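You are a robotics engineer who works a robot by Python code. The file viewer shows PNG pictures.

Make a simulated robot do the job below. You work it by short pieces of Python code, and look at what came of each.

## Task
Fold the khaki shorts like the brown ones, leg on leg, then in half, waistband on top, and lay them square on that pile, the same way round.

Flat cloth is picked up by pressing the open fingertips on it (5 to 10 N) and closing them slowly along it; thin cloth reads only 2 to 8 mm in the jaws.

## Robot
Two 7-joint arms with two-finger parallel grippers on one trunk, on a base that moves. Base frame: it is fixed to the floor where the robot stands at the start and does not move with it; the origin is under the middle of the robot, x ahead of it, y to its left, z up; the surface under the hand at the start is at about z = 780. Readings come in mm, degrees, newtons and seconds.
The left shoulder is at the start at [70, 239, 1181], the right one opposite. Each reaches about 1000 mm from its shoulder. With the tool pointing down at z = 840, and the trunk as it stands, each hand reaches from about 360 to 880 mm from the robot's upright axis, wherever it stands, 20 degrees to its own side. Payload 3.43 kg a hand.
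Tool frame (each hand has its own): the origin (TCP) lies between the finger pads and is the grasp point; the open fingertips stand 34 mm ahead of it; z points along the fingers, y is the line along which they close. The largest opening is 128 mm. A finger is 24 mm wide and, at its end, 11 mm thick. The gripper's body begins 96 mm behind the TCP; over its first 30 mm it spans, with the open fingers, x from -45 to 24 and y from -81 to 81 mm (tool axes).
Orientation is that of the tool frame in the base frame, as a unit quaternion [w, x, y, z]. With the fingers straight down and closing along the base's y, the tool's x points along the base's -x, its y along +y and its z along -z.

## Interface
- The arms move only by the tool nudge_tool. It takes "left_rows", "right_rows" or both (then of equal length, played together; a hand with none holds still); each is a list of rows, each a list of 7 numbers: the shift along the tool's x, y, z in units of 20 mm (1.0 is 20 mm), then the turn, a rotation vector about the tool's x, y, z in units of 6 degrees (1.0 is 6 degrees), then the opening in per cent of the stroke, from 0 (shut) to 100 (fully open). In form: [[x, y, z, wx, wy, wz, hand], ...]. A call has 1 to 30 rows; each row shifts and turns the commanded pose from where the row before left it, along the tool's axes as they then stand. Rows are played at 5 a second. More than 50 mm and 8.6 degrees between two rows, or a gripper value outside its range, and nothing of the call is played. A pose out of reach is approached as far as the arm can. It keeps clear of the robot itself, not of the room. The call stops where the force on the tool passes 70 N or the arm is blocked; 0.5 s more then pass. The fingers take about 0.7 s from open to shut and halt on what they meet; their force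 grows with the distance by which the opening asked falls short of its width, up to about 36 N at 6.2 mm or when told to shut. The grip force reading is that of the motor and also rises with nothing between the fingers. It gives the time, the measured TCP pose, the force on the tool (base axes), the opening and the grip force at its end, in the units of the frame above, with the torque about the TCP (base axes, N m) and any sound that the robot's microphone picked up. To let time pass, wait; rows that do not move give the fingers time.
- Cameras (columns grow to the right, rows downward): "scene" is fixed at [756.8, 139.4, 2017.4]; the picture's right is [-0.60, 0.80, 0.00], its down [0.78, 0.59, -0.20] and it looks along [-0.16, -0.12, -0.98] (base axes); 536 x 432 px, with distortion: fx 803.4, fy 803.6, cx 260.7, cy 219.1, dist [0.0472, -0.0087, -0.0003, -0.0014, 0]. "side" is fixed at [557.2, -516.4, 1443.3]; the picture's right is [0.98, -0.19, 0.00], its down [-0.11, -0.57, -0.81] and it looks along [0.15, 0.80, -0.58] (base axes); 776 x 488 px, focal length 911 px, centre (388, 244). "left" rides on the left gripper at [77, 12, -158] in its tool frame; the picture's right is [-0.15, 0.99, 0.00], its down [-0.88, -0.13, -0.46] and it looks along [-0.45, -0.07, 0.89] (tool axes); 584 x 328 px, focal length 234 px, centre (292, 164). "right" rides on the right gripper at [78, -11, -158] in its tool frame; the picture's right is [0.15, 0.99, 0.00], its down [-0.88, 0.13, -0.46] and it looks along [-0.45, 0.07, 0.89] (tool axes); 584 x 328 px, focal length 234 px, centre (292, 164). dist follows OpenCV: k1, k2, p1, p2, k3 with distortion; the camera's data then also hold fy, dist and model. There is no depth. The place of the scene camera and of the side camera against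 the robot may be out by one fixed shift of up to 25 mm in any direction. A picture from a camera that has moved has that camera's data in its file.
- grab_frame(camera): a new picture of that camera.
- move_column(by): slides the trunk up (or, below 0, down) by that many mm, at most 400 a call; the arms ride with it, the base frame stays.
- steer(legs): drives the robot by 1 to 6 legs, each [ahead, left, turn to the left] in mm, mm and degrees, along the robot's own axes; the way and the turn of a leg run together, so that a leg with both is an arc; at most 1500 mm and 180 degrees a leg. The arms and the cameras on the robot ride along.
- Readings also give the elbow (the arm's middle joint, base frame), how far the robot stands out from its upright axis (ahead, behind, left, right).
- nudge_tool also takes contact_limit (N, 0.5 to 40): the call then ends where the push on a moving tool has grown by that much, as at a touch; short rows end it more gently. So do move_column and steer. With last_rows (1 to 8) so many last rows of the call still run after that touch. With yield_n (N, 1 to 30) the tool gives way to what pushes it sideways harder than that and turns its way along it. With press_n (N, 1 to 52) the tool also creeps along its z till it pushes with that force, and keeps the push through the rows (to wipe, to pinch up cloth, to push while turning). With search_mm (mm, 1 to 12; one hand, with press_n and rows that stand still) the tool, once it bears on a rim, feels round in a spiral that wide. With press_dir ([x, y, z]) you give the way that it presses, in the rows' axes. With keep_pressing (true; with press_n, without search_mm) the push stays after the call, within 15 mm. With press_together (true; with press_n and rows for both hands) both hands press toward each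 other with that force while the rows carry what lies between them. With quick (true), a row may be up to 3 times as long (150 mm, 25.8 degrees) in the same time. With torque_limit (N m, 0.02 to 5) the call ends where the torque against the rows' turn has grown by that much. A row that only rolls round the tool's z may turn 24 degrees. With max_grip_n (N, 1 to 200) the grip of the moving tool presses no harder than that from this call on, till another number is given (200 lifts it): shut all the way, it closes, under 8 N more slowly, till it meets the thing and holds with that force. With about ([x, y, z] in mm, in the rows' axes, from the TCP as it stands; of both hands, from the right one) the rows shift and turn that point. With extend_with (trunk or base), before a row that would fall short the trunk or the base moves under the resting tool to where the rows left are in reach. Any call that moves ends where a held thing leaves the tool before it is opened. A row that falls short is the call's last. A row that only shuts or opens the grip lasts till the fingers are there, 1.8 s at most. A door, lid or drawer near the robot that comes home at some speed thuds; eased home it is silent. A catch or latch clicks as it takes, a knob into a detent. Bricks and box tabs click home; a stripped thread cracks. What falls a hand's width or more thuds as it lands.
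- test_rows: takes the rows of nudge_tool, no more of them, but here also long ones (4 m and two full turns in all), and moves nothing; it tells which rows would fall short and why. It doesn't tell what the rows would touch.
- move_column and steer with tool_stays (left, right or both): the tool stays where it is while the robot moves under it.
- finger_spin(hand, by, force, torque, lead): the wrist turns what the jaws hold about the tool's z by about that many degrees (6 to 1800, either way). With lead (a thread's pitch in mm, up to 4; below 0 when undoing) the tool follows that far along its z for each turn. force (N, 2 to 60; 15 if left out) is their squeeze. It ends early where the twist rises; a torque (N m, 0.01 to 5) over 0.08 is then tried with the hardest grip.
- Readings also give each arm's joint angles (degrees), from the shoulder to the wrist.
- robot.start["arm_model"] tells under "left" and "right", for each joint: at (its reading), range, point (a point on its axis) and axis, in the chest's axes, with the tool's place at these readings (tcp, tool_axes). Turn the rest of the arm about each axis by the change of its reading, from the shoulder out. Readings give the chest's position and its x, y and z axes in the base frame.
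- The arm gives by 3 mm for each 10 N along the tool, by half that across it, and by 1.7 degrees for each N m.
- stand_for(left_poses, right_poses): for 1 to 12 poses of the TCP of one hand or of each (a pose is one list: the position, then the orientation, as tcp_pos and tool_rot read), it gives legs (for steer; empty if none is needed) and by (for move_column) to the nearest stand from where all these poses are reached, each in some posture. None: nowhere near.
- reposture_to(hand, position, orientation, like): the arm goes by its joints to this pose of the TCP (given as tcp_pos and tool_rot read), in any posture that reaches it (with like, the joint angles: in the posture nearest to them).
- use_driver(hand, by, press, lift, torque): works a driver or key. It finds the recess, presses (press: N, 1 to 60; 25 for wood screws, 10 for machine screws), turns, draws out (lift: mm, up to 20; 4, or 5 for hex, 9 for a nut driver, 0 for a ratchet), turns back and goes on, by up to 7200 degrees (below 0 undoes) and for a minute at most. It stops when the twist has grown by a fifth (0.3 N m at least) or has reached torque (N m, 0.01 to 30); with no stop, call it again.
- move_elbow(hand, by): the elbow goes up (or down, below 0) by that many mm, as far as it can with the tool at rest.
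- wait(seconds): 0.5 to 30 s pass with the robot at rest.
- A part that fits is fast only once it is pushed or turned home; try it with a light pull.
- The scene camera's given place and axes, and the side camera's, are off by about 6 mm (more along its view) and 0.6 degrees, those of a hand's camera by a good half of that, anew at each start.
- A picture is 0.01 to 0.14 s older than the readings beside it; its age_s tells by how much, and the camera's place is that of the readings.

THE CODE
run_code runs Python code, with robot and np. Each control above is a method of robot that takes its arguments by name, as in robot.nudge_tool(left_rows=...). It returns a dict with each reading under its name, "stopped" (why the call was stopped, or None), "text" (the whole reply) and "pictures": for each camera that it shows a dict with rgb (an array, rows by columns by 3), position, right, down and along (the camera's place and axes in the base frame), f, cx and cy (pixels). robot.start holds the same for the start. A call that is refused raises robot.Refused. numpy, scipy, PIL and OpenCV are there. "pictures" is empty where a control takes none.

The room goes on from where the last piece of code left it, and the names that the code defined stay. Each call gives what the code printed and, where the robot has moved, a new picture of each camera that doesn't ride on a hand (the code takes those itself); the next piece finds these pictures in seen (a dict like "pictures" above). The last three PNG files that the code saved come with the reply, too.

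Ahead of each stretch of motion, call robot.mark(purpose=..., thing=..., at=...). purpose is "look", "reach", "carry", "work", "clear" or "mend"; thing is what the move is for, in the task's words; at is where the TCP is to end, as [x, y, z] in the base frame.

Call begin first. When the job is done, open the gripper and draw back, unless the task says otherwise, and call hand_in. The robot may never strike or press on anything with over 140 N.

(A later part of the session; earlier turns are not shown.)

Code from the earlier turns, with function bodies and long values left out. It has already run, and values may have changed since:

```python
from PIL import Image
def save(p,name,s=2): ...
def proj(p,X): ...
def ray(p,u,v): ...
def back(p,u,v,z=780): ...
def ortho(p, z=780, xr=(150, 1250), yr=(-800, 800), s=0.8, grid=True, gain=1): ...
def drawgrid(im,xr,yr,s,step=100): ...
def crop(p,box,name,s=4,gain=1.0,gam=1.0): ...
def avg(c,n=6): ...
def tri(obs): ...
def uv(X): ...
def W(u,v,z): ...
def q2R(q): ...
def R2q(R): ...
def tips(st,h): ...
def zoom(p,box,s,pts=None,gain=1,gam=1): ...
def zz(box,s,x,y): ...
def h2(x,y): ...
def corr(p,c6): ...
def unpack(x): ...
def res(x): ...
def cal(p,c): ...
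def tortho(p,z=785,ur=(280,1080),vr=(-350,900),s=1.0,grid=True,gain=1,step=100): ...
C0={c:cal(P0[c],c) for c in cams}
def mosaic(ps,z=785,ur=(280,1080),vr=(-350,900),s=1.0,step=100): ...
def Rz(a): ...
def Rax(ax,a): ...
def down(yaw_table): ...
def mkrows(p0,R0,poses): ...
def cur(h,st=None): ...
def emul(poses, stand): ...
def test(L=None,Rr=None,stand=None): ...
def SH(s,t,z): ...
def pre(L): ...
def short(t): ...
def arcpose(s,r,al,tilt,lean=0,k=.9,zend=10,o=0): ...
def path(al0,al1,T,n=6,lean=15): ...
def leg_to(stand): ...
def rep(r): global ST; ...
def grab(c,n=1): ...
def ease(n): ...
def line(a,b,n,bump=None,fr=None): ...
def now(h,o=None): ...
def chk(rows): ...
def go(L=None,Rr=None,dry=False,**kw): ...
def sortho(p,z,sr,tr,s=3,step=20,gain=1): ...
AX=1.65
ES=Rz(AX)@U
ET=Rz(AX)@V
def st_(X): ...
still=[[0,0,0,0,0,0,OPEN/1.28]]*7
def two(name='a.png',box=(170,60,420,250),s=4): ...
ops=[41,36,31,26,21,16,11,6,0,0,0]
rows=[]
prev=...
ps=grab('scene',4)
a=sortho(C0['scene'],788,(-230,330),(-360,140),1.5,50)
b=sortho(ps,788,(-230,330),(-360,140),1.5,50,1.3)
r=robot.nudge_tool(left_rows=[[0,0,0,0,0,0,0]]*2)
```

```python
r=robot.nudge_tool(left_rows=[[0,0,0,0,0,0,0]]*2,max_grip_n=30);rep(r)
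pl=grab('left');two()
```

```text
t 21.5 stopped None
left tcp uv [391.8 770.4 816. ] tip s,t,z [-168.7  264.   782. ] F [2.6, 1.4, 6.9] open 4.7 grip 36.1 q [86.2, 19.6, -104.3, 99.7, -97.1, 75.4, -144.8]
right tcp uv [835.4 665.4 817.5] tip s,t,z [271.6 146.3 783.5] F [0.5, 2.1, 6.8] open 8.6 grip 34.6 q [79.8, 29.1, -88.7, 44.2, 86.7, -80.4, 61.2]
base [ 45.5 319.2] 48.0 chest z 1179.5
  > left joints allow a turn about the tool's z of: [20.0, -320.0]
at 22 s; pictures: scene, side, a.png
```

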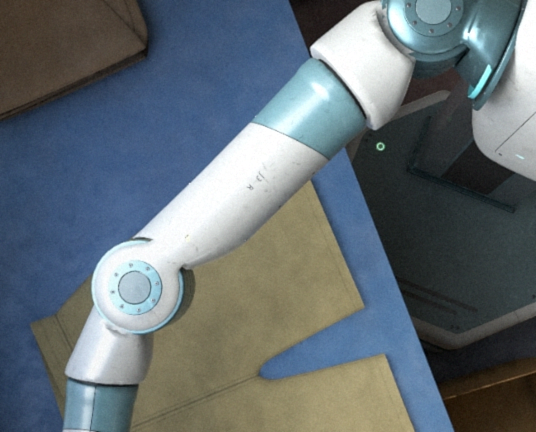

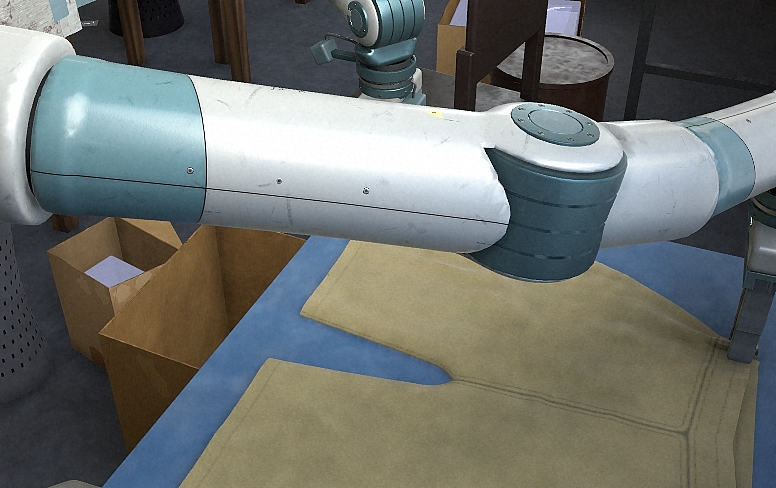

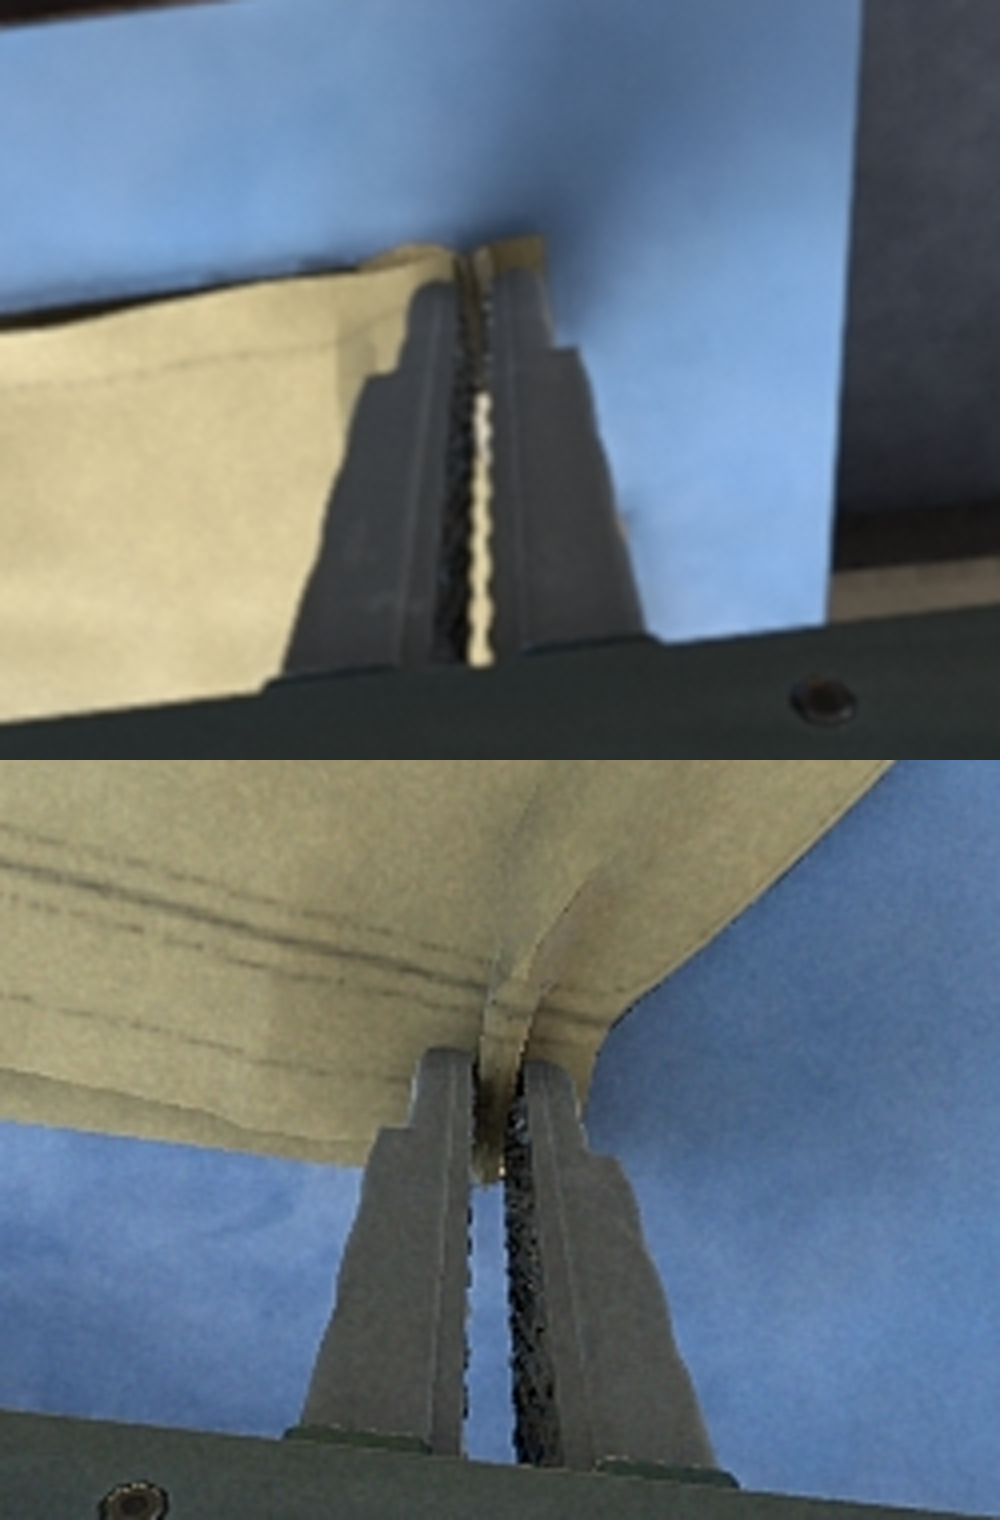

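```python
T0=4.
def arcp(s,r,al,tilt,lean=0,k=.9,z0=783,zend=14,o=0):
    a=np.radians(al)
    tip=SH(s,T0+r*np.cos(a),z0+k*r*np.sin(a)+zend*al/180)
    R=Rax(ES,tilt)@Rax(ET,-lean)@down(AX)
    return (tip-34*R[:,2],R,o)
TILT=35
tl=lambda a:TILT*np.clip((a-45)/135,0,1)
ln=lambda a:15*np.clip(a/90,0,1)*np.clip((230-a)/100,0,1)
als=100*ease(17)
L=[arcp(-168,260,a,tl(a)) for a in als];Rr=[arcp(271.5,142,a,tl(a),ln(a)) for a in als]
robot.mark(purpose='work',thing='fold the left leg of the khaki shorts onto the right leg',at=[float(v) for v in arcp(-168,260,180,TILT)[0]])
r=go(L,Rr)
pl=grab('left');pr=grab('right');save(pl,'left.png',2);save(pr,'right.png',2)
```

```text
steps [(np.float64(30.4), np.float64(1.7)), (np.float64(17.0), np.float64(2.0))] | every row is in reach
t 25.4 stopped None
left tcp uv [ 401.5  457.5 1051.7] tip s,t,z [-168.3  -41.  1018.7] F [0.2, -0.5, -1.8] open 4.7 grip 35.8 q [112.9, -16.7, -89.8, 105.5, -74.0, 91.8, -105.7]
right tcp uv [831.1 489.2 946.2] tip s,t,z [270.9 -22.2 914.2] F [0.0, 0.9, -0.9] open 8.2 grip 34.2 q [85.5, 66.8, -86.0, 99.2, 75.7, -74.0, 82.3]
base [ 45.5 319.2] 48.0 chest z 1183.6
  > left joints allow a turn about the tool's z of: [70.0, -130.0]
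  > right joints allow a turn about the tool's z of: [90.0, -250.0]
at 26 s; pictures: scene, side, left.png, right.png
```

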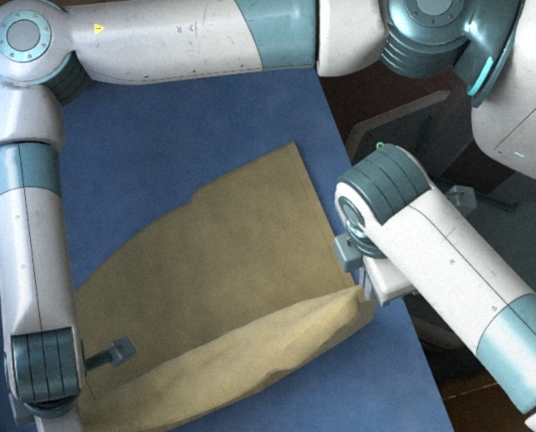

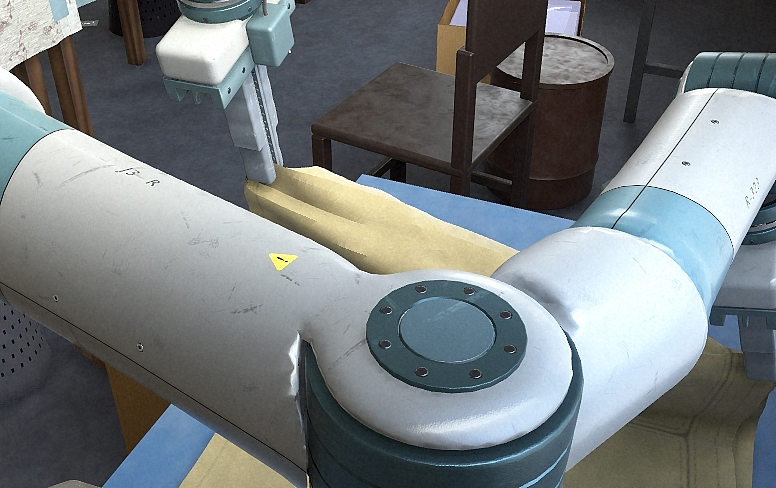

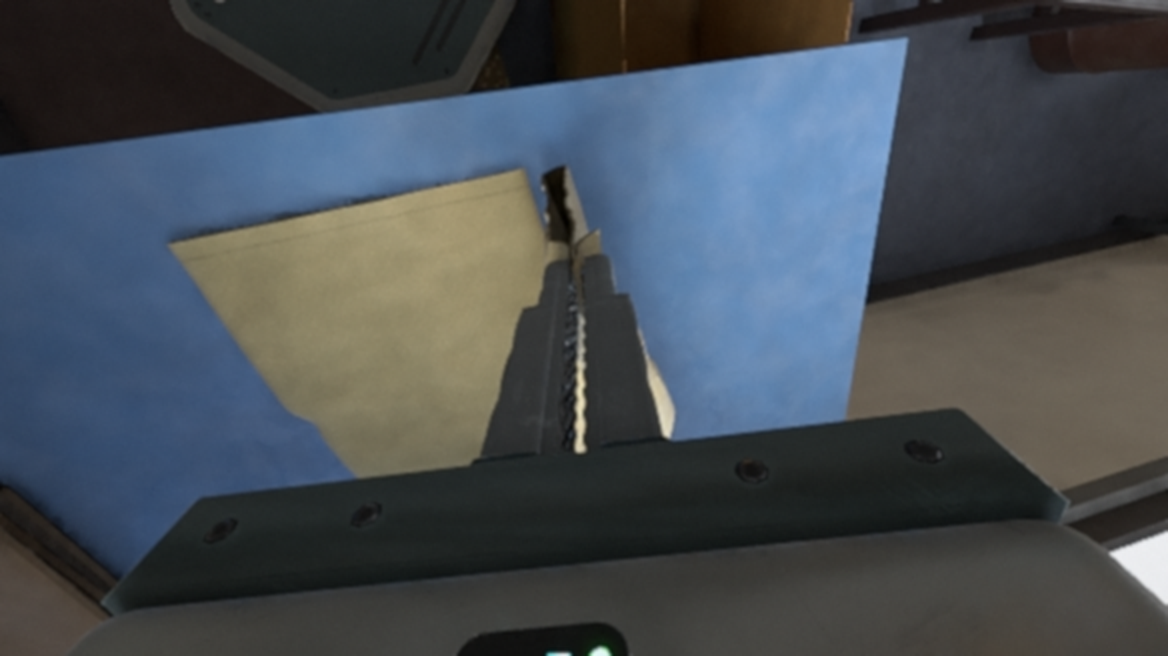

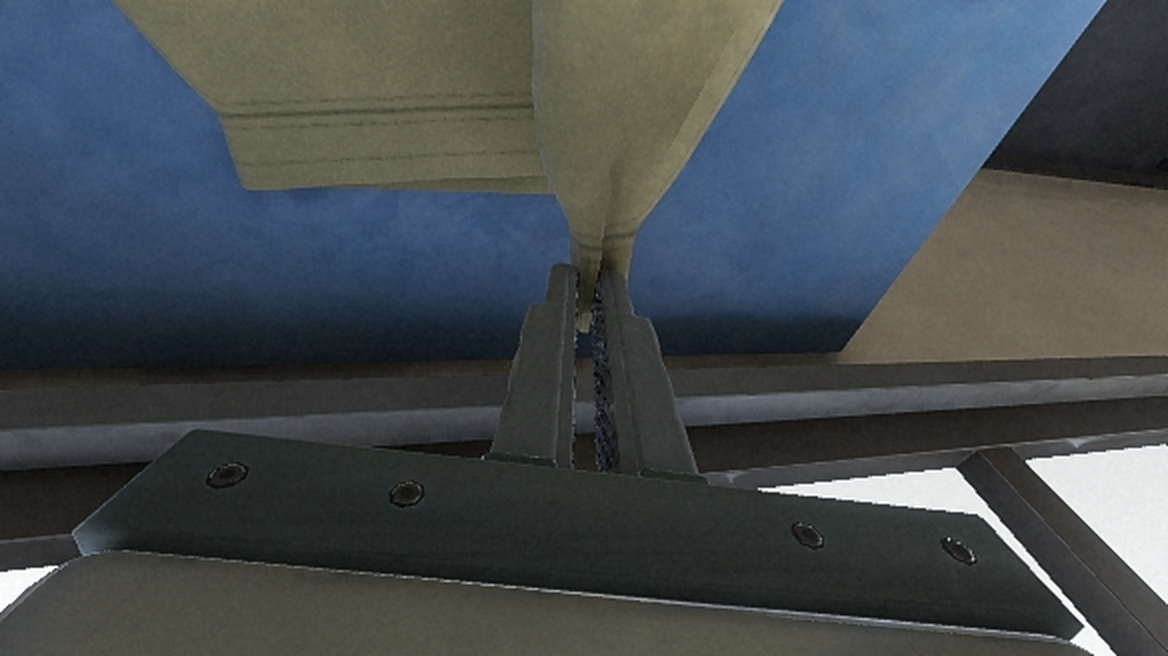

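```python
S2=(45,110,33)
for T in (35,45,55):
    tl2=lambda a:tl(100)+(T-tl(100))*(a-100)/80
    als=np.linspace(100,180,7)
    L=[arcp(-168,260,a,tl2(a)) for a in als];Rr=[arcp(271.5,142,a,tl2(a),ln(a)) for a in als]
    for s2 in [S2,(45,60,36),(45,40,33)]:
        print(T,s2,short(test(L,Rr,s2)['text']))
```

```text
35 (45, 110, 33) every row is in reach
35 (45, 60, 36) every row is in reach
35 (45, 40, 33) right row 1 (row 1: the arm is stretched; short by 11.0 mm and 0.0 de
45 (45, 110, 33) left  row 7 (row 7: joint 2, 6 at its end (1 is at the shoulder); short by 19.0 mm and 2.0 de
45 (45, 60, 36) every row is in reach
45 (45, 40, 33) right row 1 (row 1: the arm is stretched; short by 11.0 mm and 0.0 de
55 (45, 110, 33) left  row 6, 7 (row 6: joint 2, 6 at its end (1 is at the shoulder); short by 24.0 mm and 3.0 de
55 (45, 60, 36) left  row 7 (row 7: joint 2, 6 at its end (1 is at the shoulder); short by 48.0 mm and 6.0 de
55 (45, 40, 33) right row 1 (row 1: the arm is stretched; short by 11.0 mm and 0.0 de
at 27 s; pictures: scene, side
```

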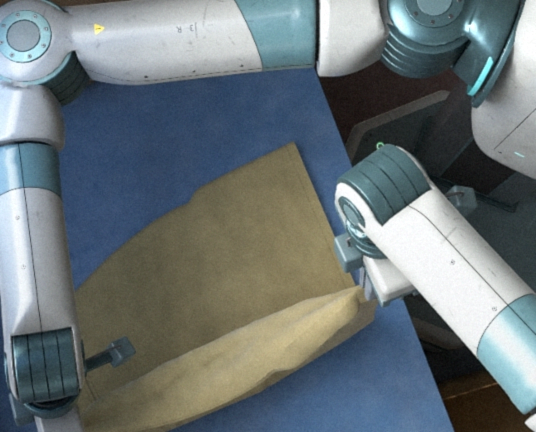

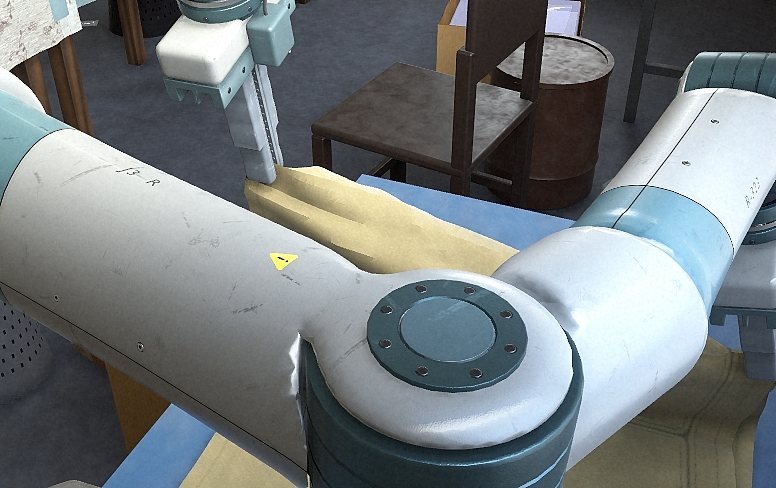

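```python
S2=(50,70,34)
lg=leg_to(S2);print(lg)
r=robot.steer(legs=[lg],tool_stays='both');rep(r)
pl=grab('left');pr=grab('right');ps=grab('scene',3);save(pl,'left.png',2);save(pr,'right.png',2)
print('RHo',st_(back(pl,*h2(168,243),788)))
for T in (40,45,50):
    tl2=lambda a:tl(100)+(T-tl(100))*(a-100)/80
    als=np.linspace(100,180,9)[1:]
    L=[arcp(-168,260,a,tl2(a)) for a in als];Rr=[arcp(271.5,142,a,tl2(a),ln(a)) for a in als]
    go(L,Rr,dry=True)
```

```text
[-160.50966809940223, -191.50739530754575, -13.999999999999998]
t 32.7 stopped None
left tcp uv [ 398.7  458.1 1051.6] tip s,t,z [-171.1  -40.2 1018.6] F [1.2, -0.5, -1.5] open 4.7 grip 35.7 q [110.7, 27.0, -98.7, 118.4, -80.9, 94.4, -123.4]
right tcp uv [827.7 492.1 945.5] tip s,t,z [267.7 -19.  913.6] F [-0.5, -0.2, -0.6] open 8.2 grip 34.8 q [87.5, 6.2, -85.1, 37.8, 76.8, -72.1, 67.2]
base [41.7 66.1] 34.3 chest z 1182.2
RHo [-190.4 -310.5  788. ]
steps [(np.float64(47.3), np.float64(3.3)), (np.float64(27.9), np.float64(3.6))] | every row is in reach
steps [(np.float64(47.7), np.float64(3.9)), (np.float64(28.3), np.float64(4.3))] | every row is in reach
steps [(np.float64(48.0), np.float64(4.5)), (np.float64(28.6), np.float64(4.9))] | left hand would fall short: row 8 (row 8: joint 2, 6 at its end (1 is at the shoulder); short by 9.0 mm and 1.0 degrees; the last pose is in reach with the trunk moved by -500.0 mm; with extend_with the robot looks for a place from which the rows are in reach)
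at 33 s; pictures: scene, side, left.png, right.png
```

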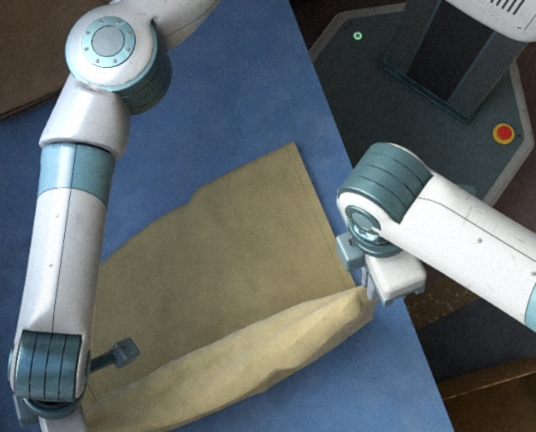

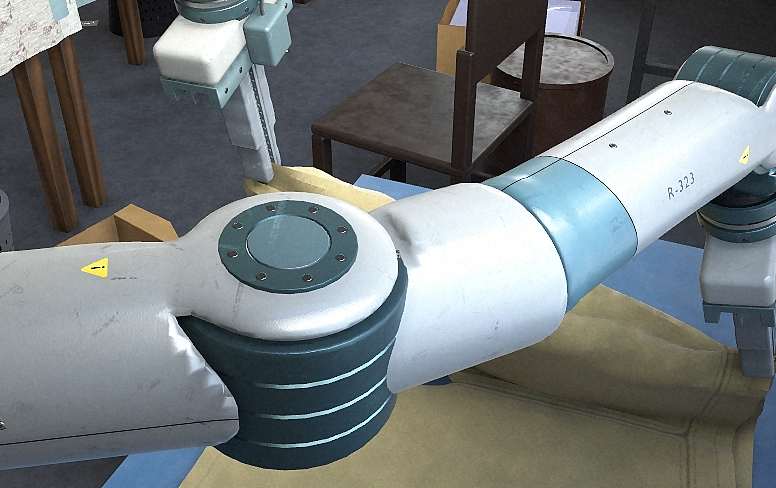

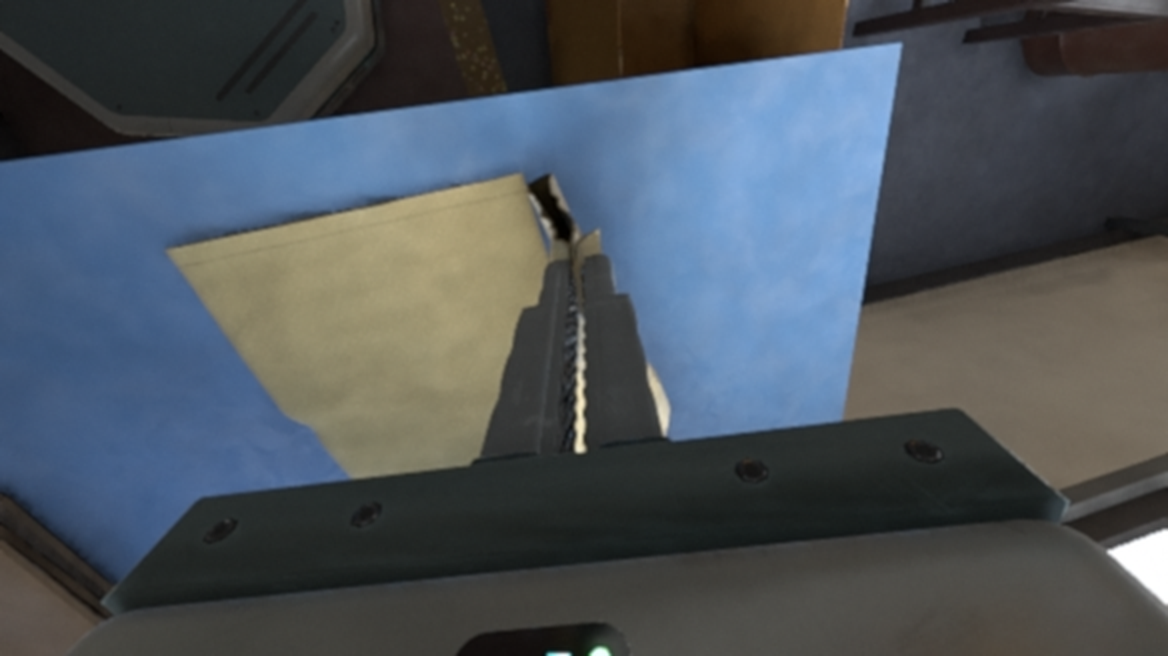

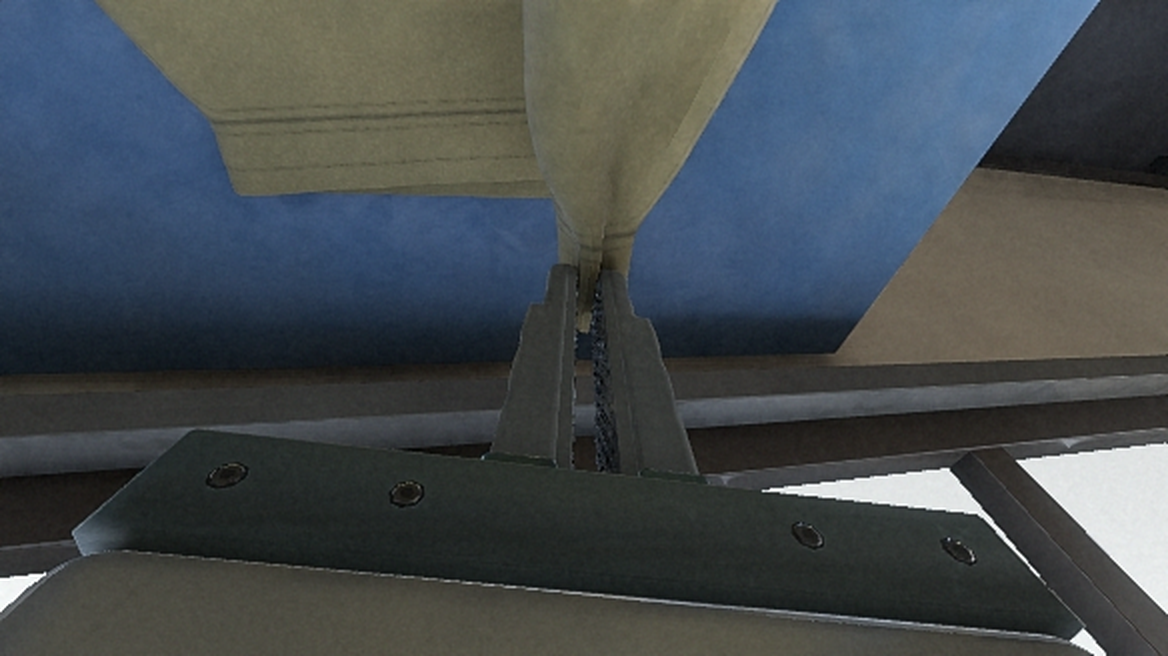

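```python
print('RHo scene',st_(back(ps,293.5,142.5,788)))
T=42
tl2=lambda a:tl(100)+(T-tl(100))*(a-100)/80
als=100+80*ease(16)
sL=lambda a:-170+3*(a-100)/80; sR=lambda a:268.5+3*(a-100)/80
L=[arcp(sL(a),260,a,tl2(a),zend=14+3*(a-100)/80) for a in als];Rr=[arcp(sR(a),142,a,tl2(a),ln(a),zend=14+5*(a-100)/80) for a in als]
r=go(L,Rr)
pl=grab('left');pr=grab('right');ps=grab('scene',3);save(pl,'left.png',2);save(pr,'right.png',2)
Image.fromarray(sortho(ps,795,(-260,330),(-400,100),1.6,50,1.3)).save('a.png')
```

```text
RHo scene [-183.3 -313.7  788. ]
steps [(np.float64(25.9), np.float64(1.9)), (np.float64(14.5), np.float64(2.1))] | every row is in reach
t 37.5 stopped None
left tcp uv [408.6 228.4 825. ] tip s,t,z [-167.7 -255.7  799.8] F [0.7, -0.5, -0.4] open 4.7 grip 35.9 q [91.3, -23.4, -120.5, 102.1, -92.9, 101.5, -86.3]
right tcp uv [839.5 359.4 827.1] tip s,t,z [ 271.4 -137.2  802.1] F [0.7, -0.2, -0.6] open 7.8 grip 32.9 q [66.6, 36.3, -74.5, 68.9, 86.9, -43.7, 59.5]
base [41.7 66.2] 34.3 chest z 1182.8
  > left joints allow a turn about the tool's z of: [80.0, -260.0]
  > right joints allow a turn about the tool's z of: [110.0, -230.0]
at 38 s; pictures: scene, side, left.png, right.png, a.png
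```

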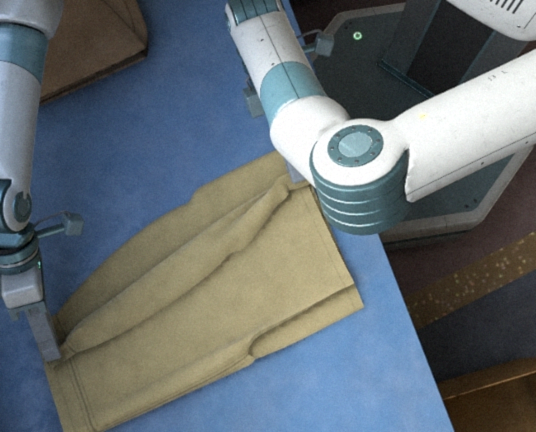

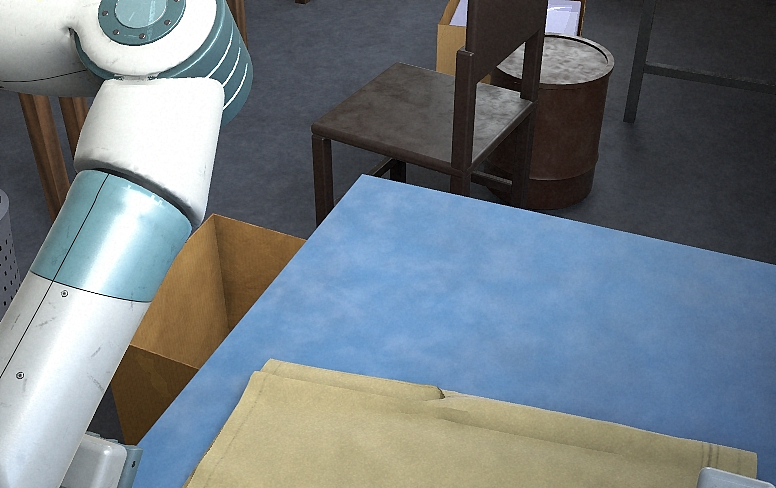

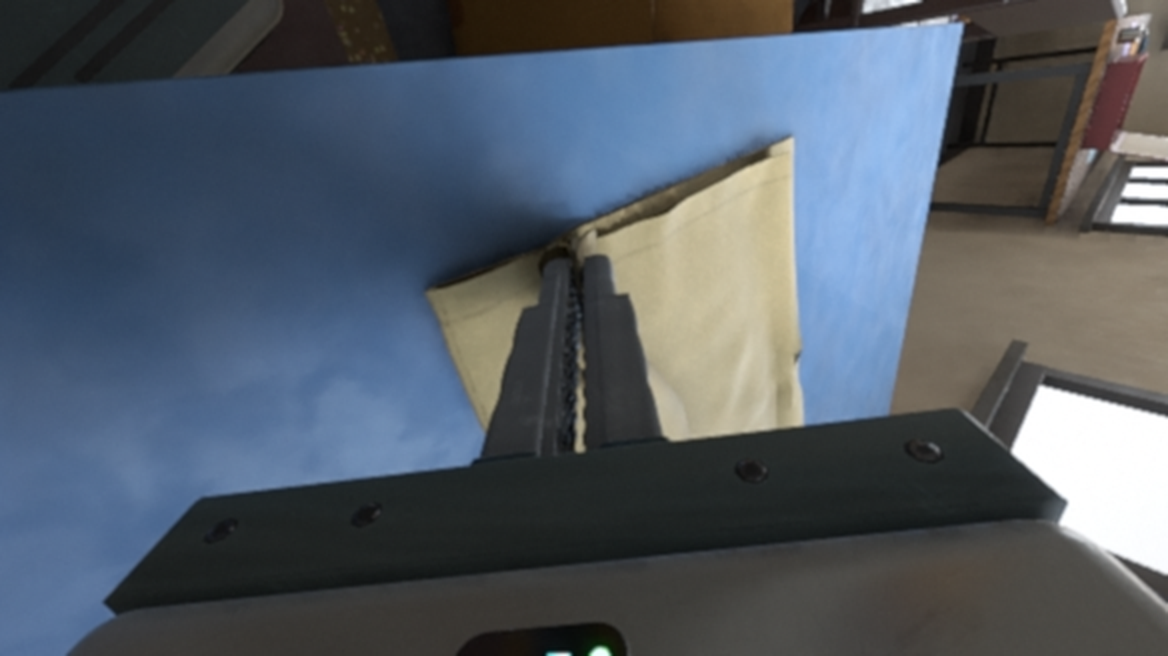

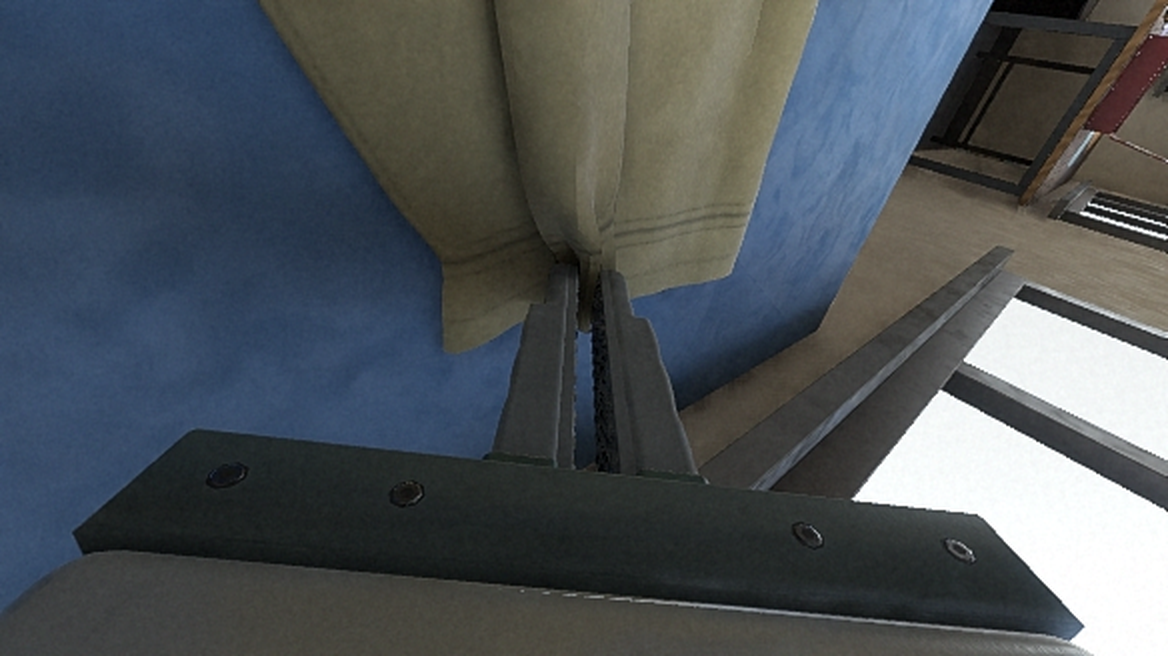

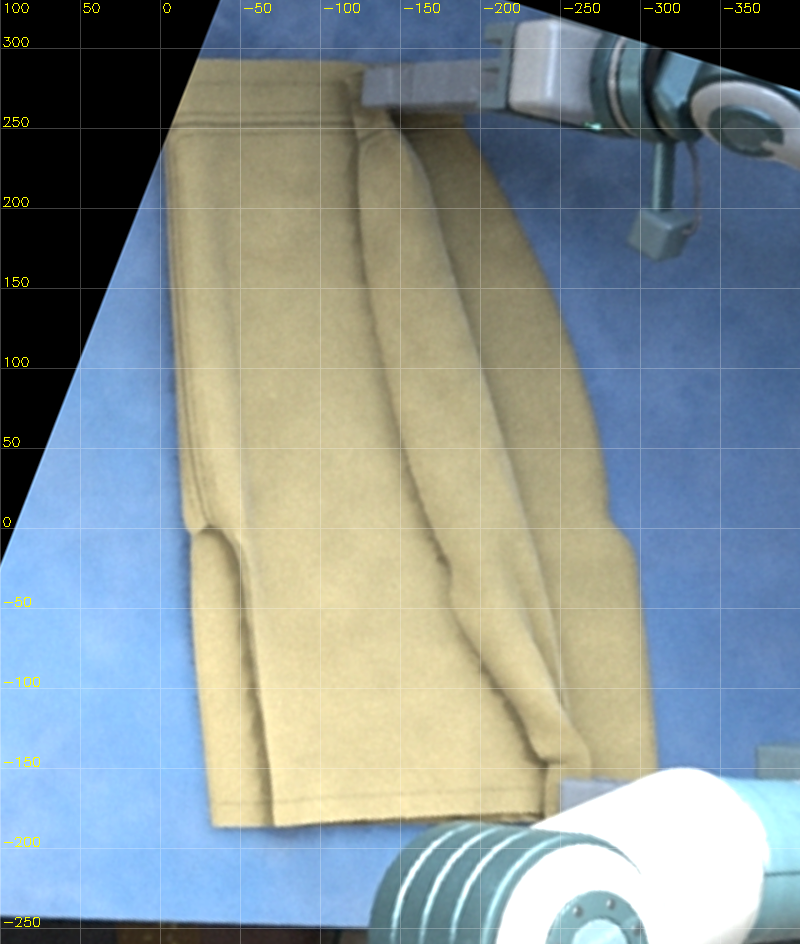

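```python
pl=grab('left',6);psd=grab('side',4);ps=grab('scene',6)
Image.fromarray(zoom(pl,(200,50,420,230),6)).save('a.png')
Image.fromarray(zoom(psd,(160,330,520,488),4)).save('b.png')
Image.fromarray(zoom(ps,(190,150,380,390),5,gain=1.2)).save('c.png')
```

```text
at 38 s; pictures: a.png, b.png, c.png
```

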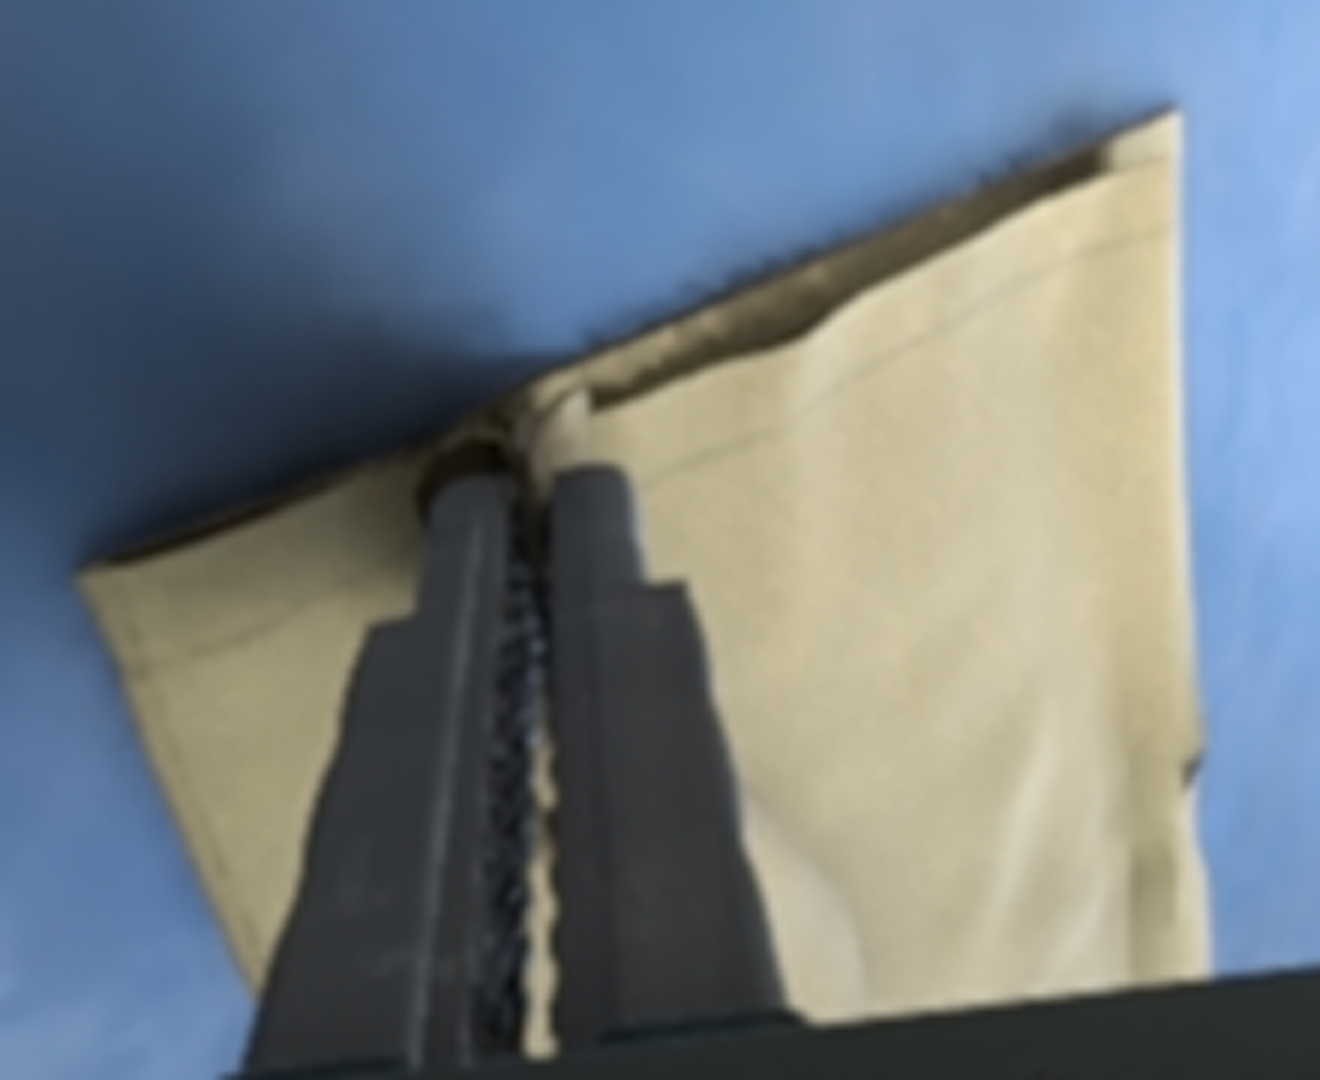

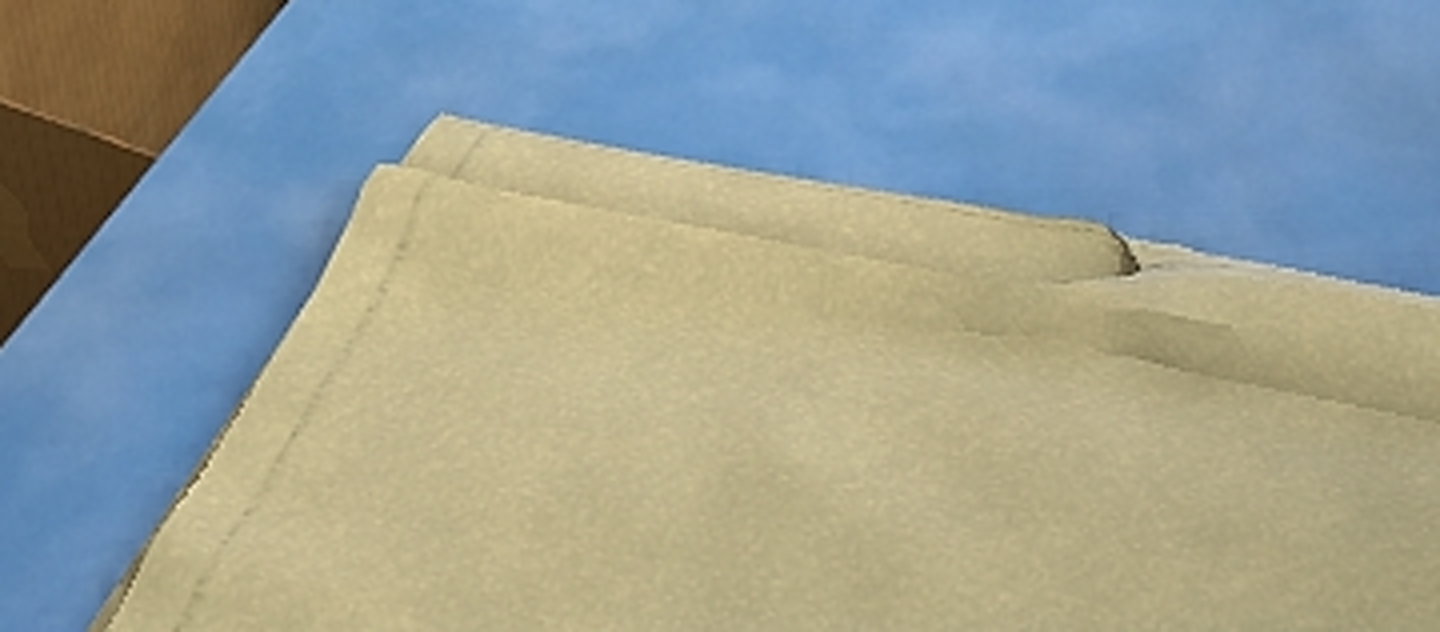

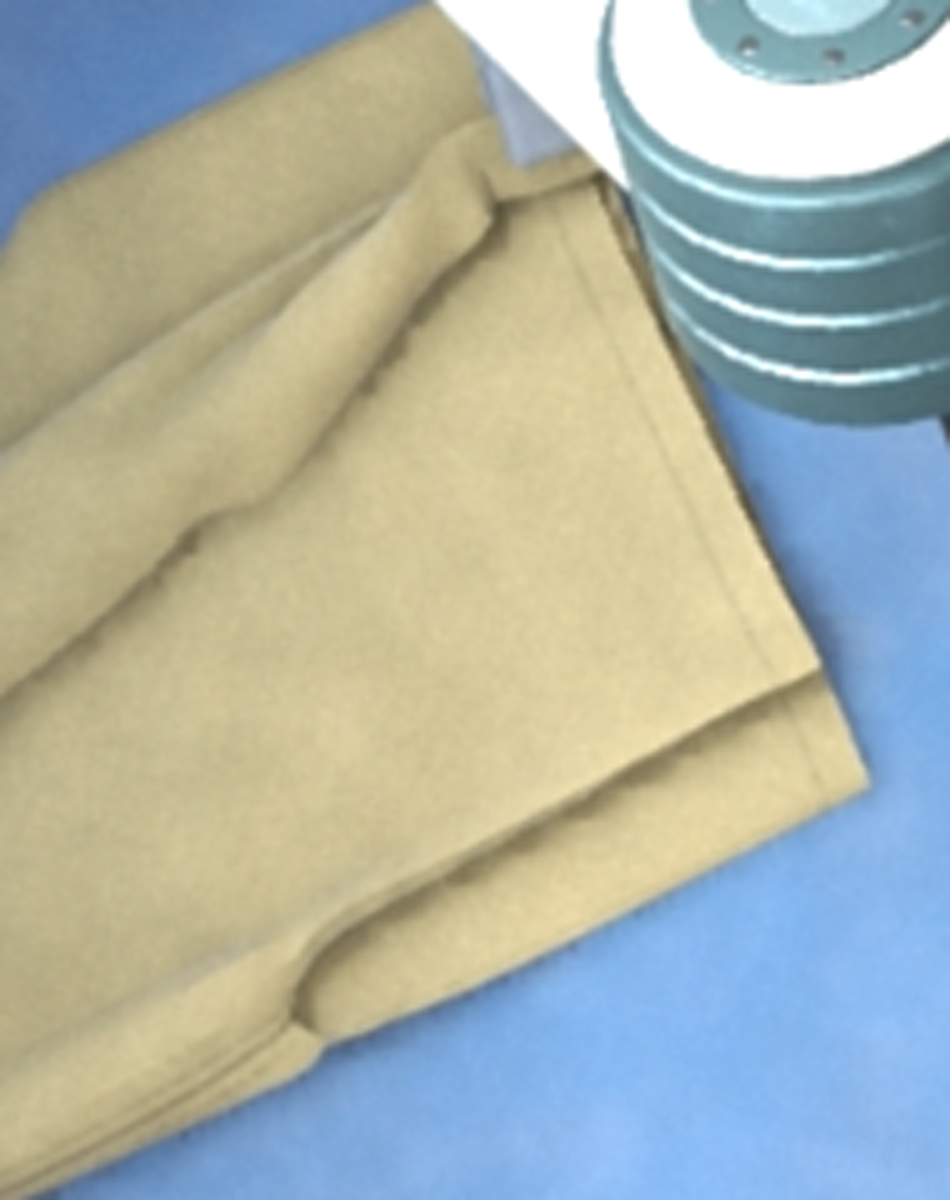

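```python
print('upper inner hem',st_(tri([(ps,*zz((190,150),5,820,668)),(psd,*zz((160,330),4,378,166)),(pl,*zz((200,50),6,1178,170))])[0]))
def tp(s,t,z,tilt,lean=0,o=0,yaw=0):
    R=Rax(ES,tilt)@Rax(ET,-lean)@down(AX+yaw)
    return (SH(s,t,z)-34*R[:,2],R,o)
prof=[(0,2,42,18),(0,3,42,18),(0,3,42,18),(6,4,40,18),(15,6,37,18),(26,9,34,18),(38,12,30,18),(50,16,26,18),(62,22,22,20),(72,32,18,26),(80,48,13,34),(84,68,9,42),(85,86,6,48),(85,96,4,52)]
L=[tp(-167.5,-256-d,800+h,tl_,0,o) for d,h,tl_,o in prof]
Rr=[tp(271.5,-137.5-d,802+h,tl_,7.5,o) for d,h,tl_,o in prof]
robot.mark(purpose='clear',thing='left leg of the khaki shorts',at=[float(v) for v in L[-1][0]])
r=go(L,Rr)
pl=grab('left');pr=grab('right');ps=grab('scene',3);save(pl,'left.png',2);save(pr,'right.png',2)
Image.fromarray(sortho(ps,795,(-260,330),(-400,100),1.6,50,1.3)).save('a.png')
```

```text
upper inner hem [-184.2  -72.   802.2]
steps [(np.float64(20.5), np.float64(5.0)), (np.float64(20.5), np.float64(5.0))] | every row is in reach
t 41.7 stopped None
left tcp uv [410.6 163.6 930.1] tip s,t,z [-167.3 -340.7  896.2] F [0.0, -0.4, -1.0] open 52.3 grip 0.1 q [94.1, -6.4, -95.8, 115.4, -89.5, 86.9, -91.0]
right tcp uv [841.8 294.4 931.9] tip s,t,z [ 271.7 -222.5  898.3] F [-0.6, 0.6, -0.1] open 52.3 grip 0.1 q [87.1, 30.3, -86.6, 65.5, 81.5, -84.1, 68.3]
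base [41.7 66.2] 34.3 chest z 1182.1
  > left joints allow a turn about the tool's z of: [80.0, -260.0]
  > right joints allow a turn about the tool's z of: [100.0, -240.0]
at 42 s; pictures: scene, side, left.png, right.png, a.png
```

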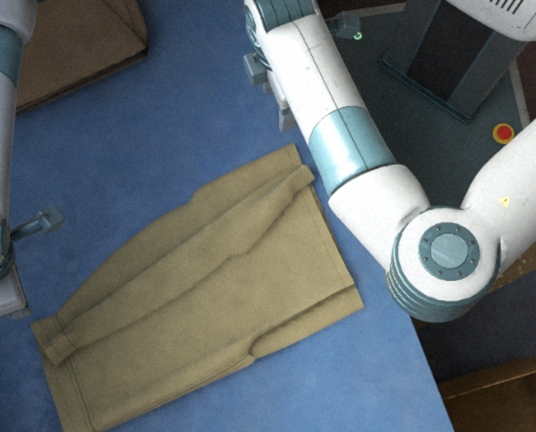

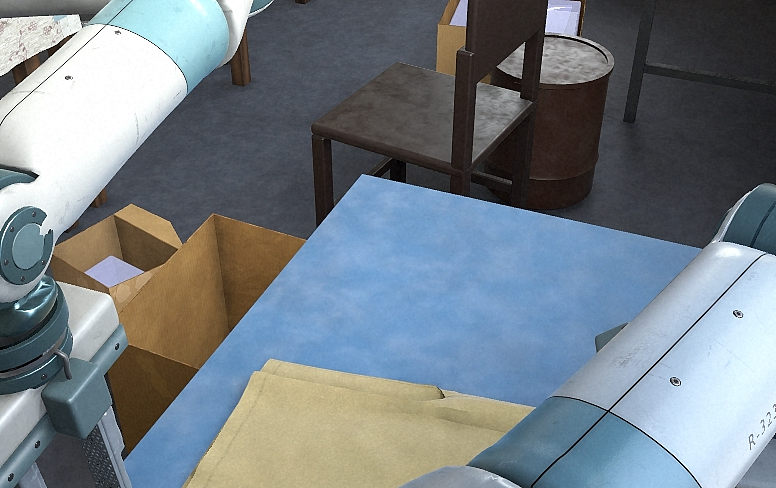

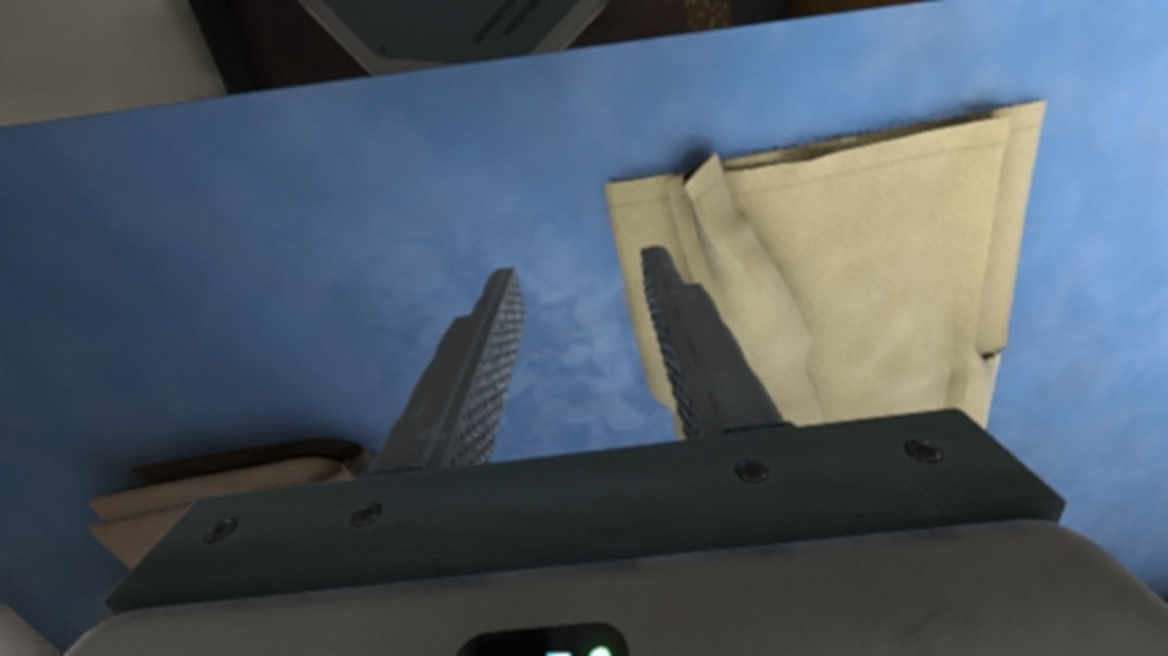

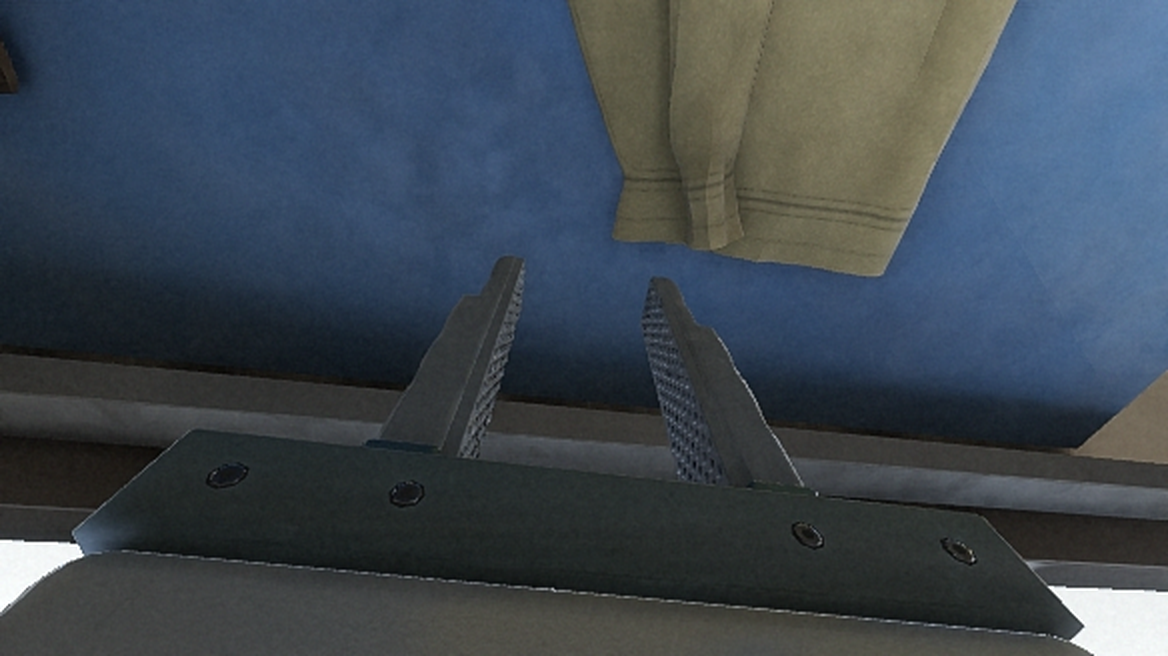

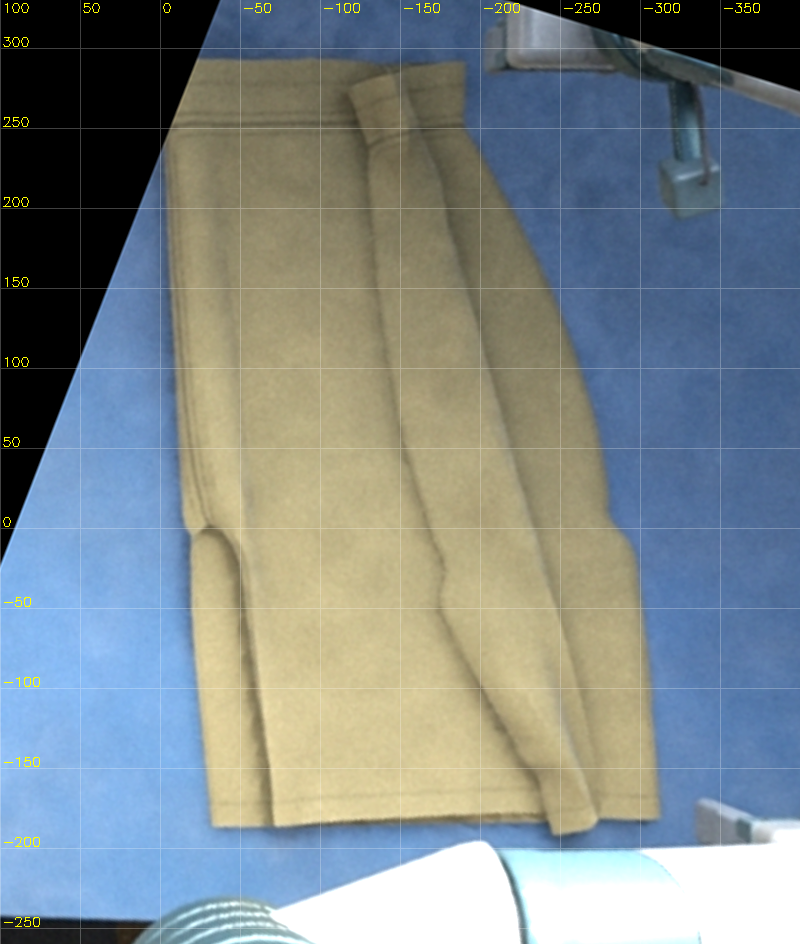

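```python
pl=grab('left',6);pr=grab('right',6);ps=grab('scene',6);psd=grab('side',3)
Image.fromarray(zoom(pl,(290,40,530,220),5)).save('a.png')
Image.fromarray(zoom(pr,(270,0,520,150),5,gain=1.7)).save('b.png')
Image.fromarray(zoom(ps,(20,130,380,432),4,gain=1.4)).save('c.png')
```

```text
at 42 s; pictures: a.png, b.png, c.png
```

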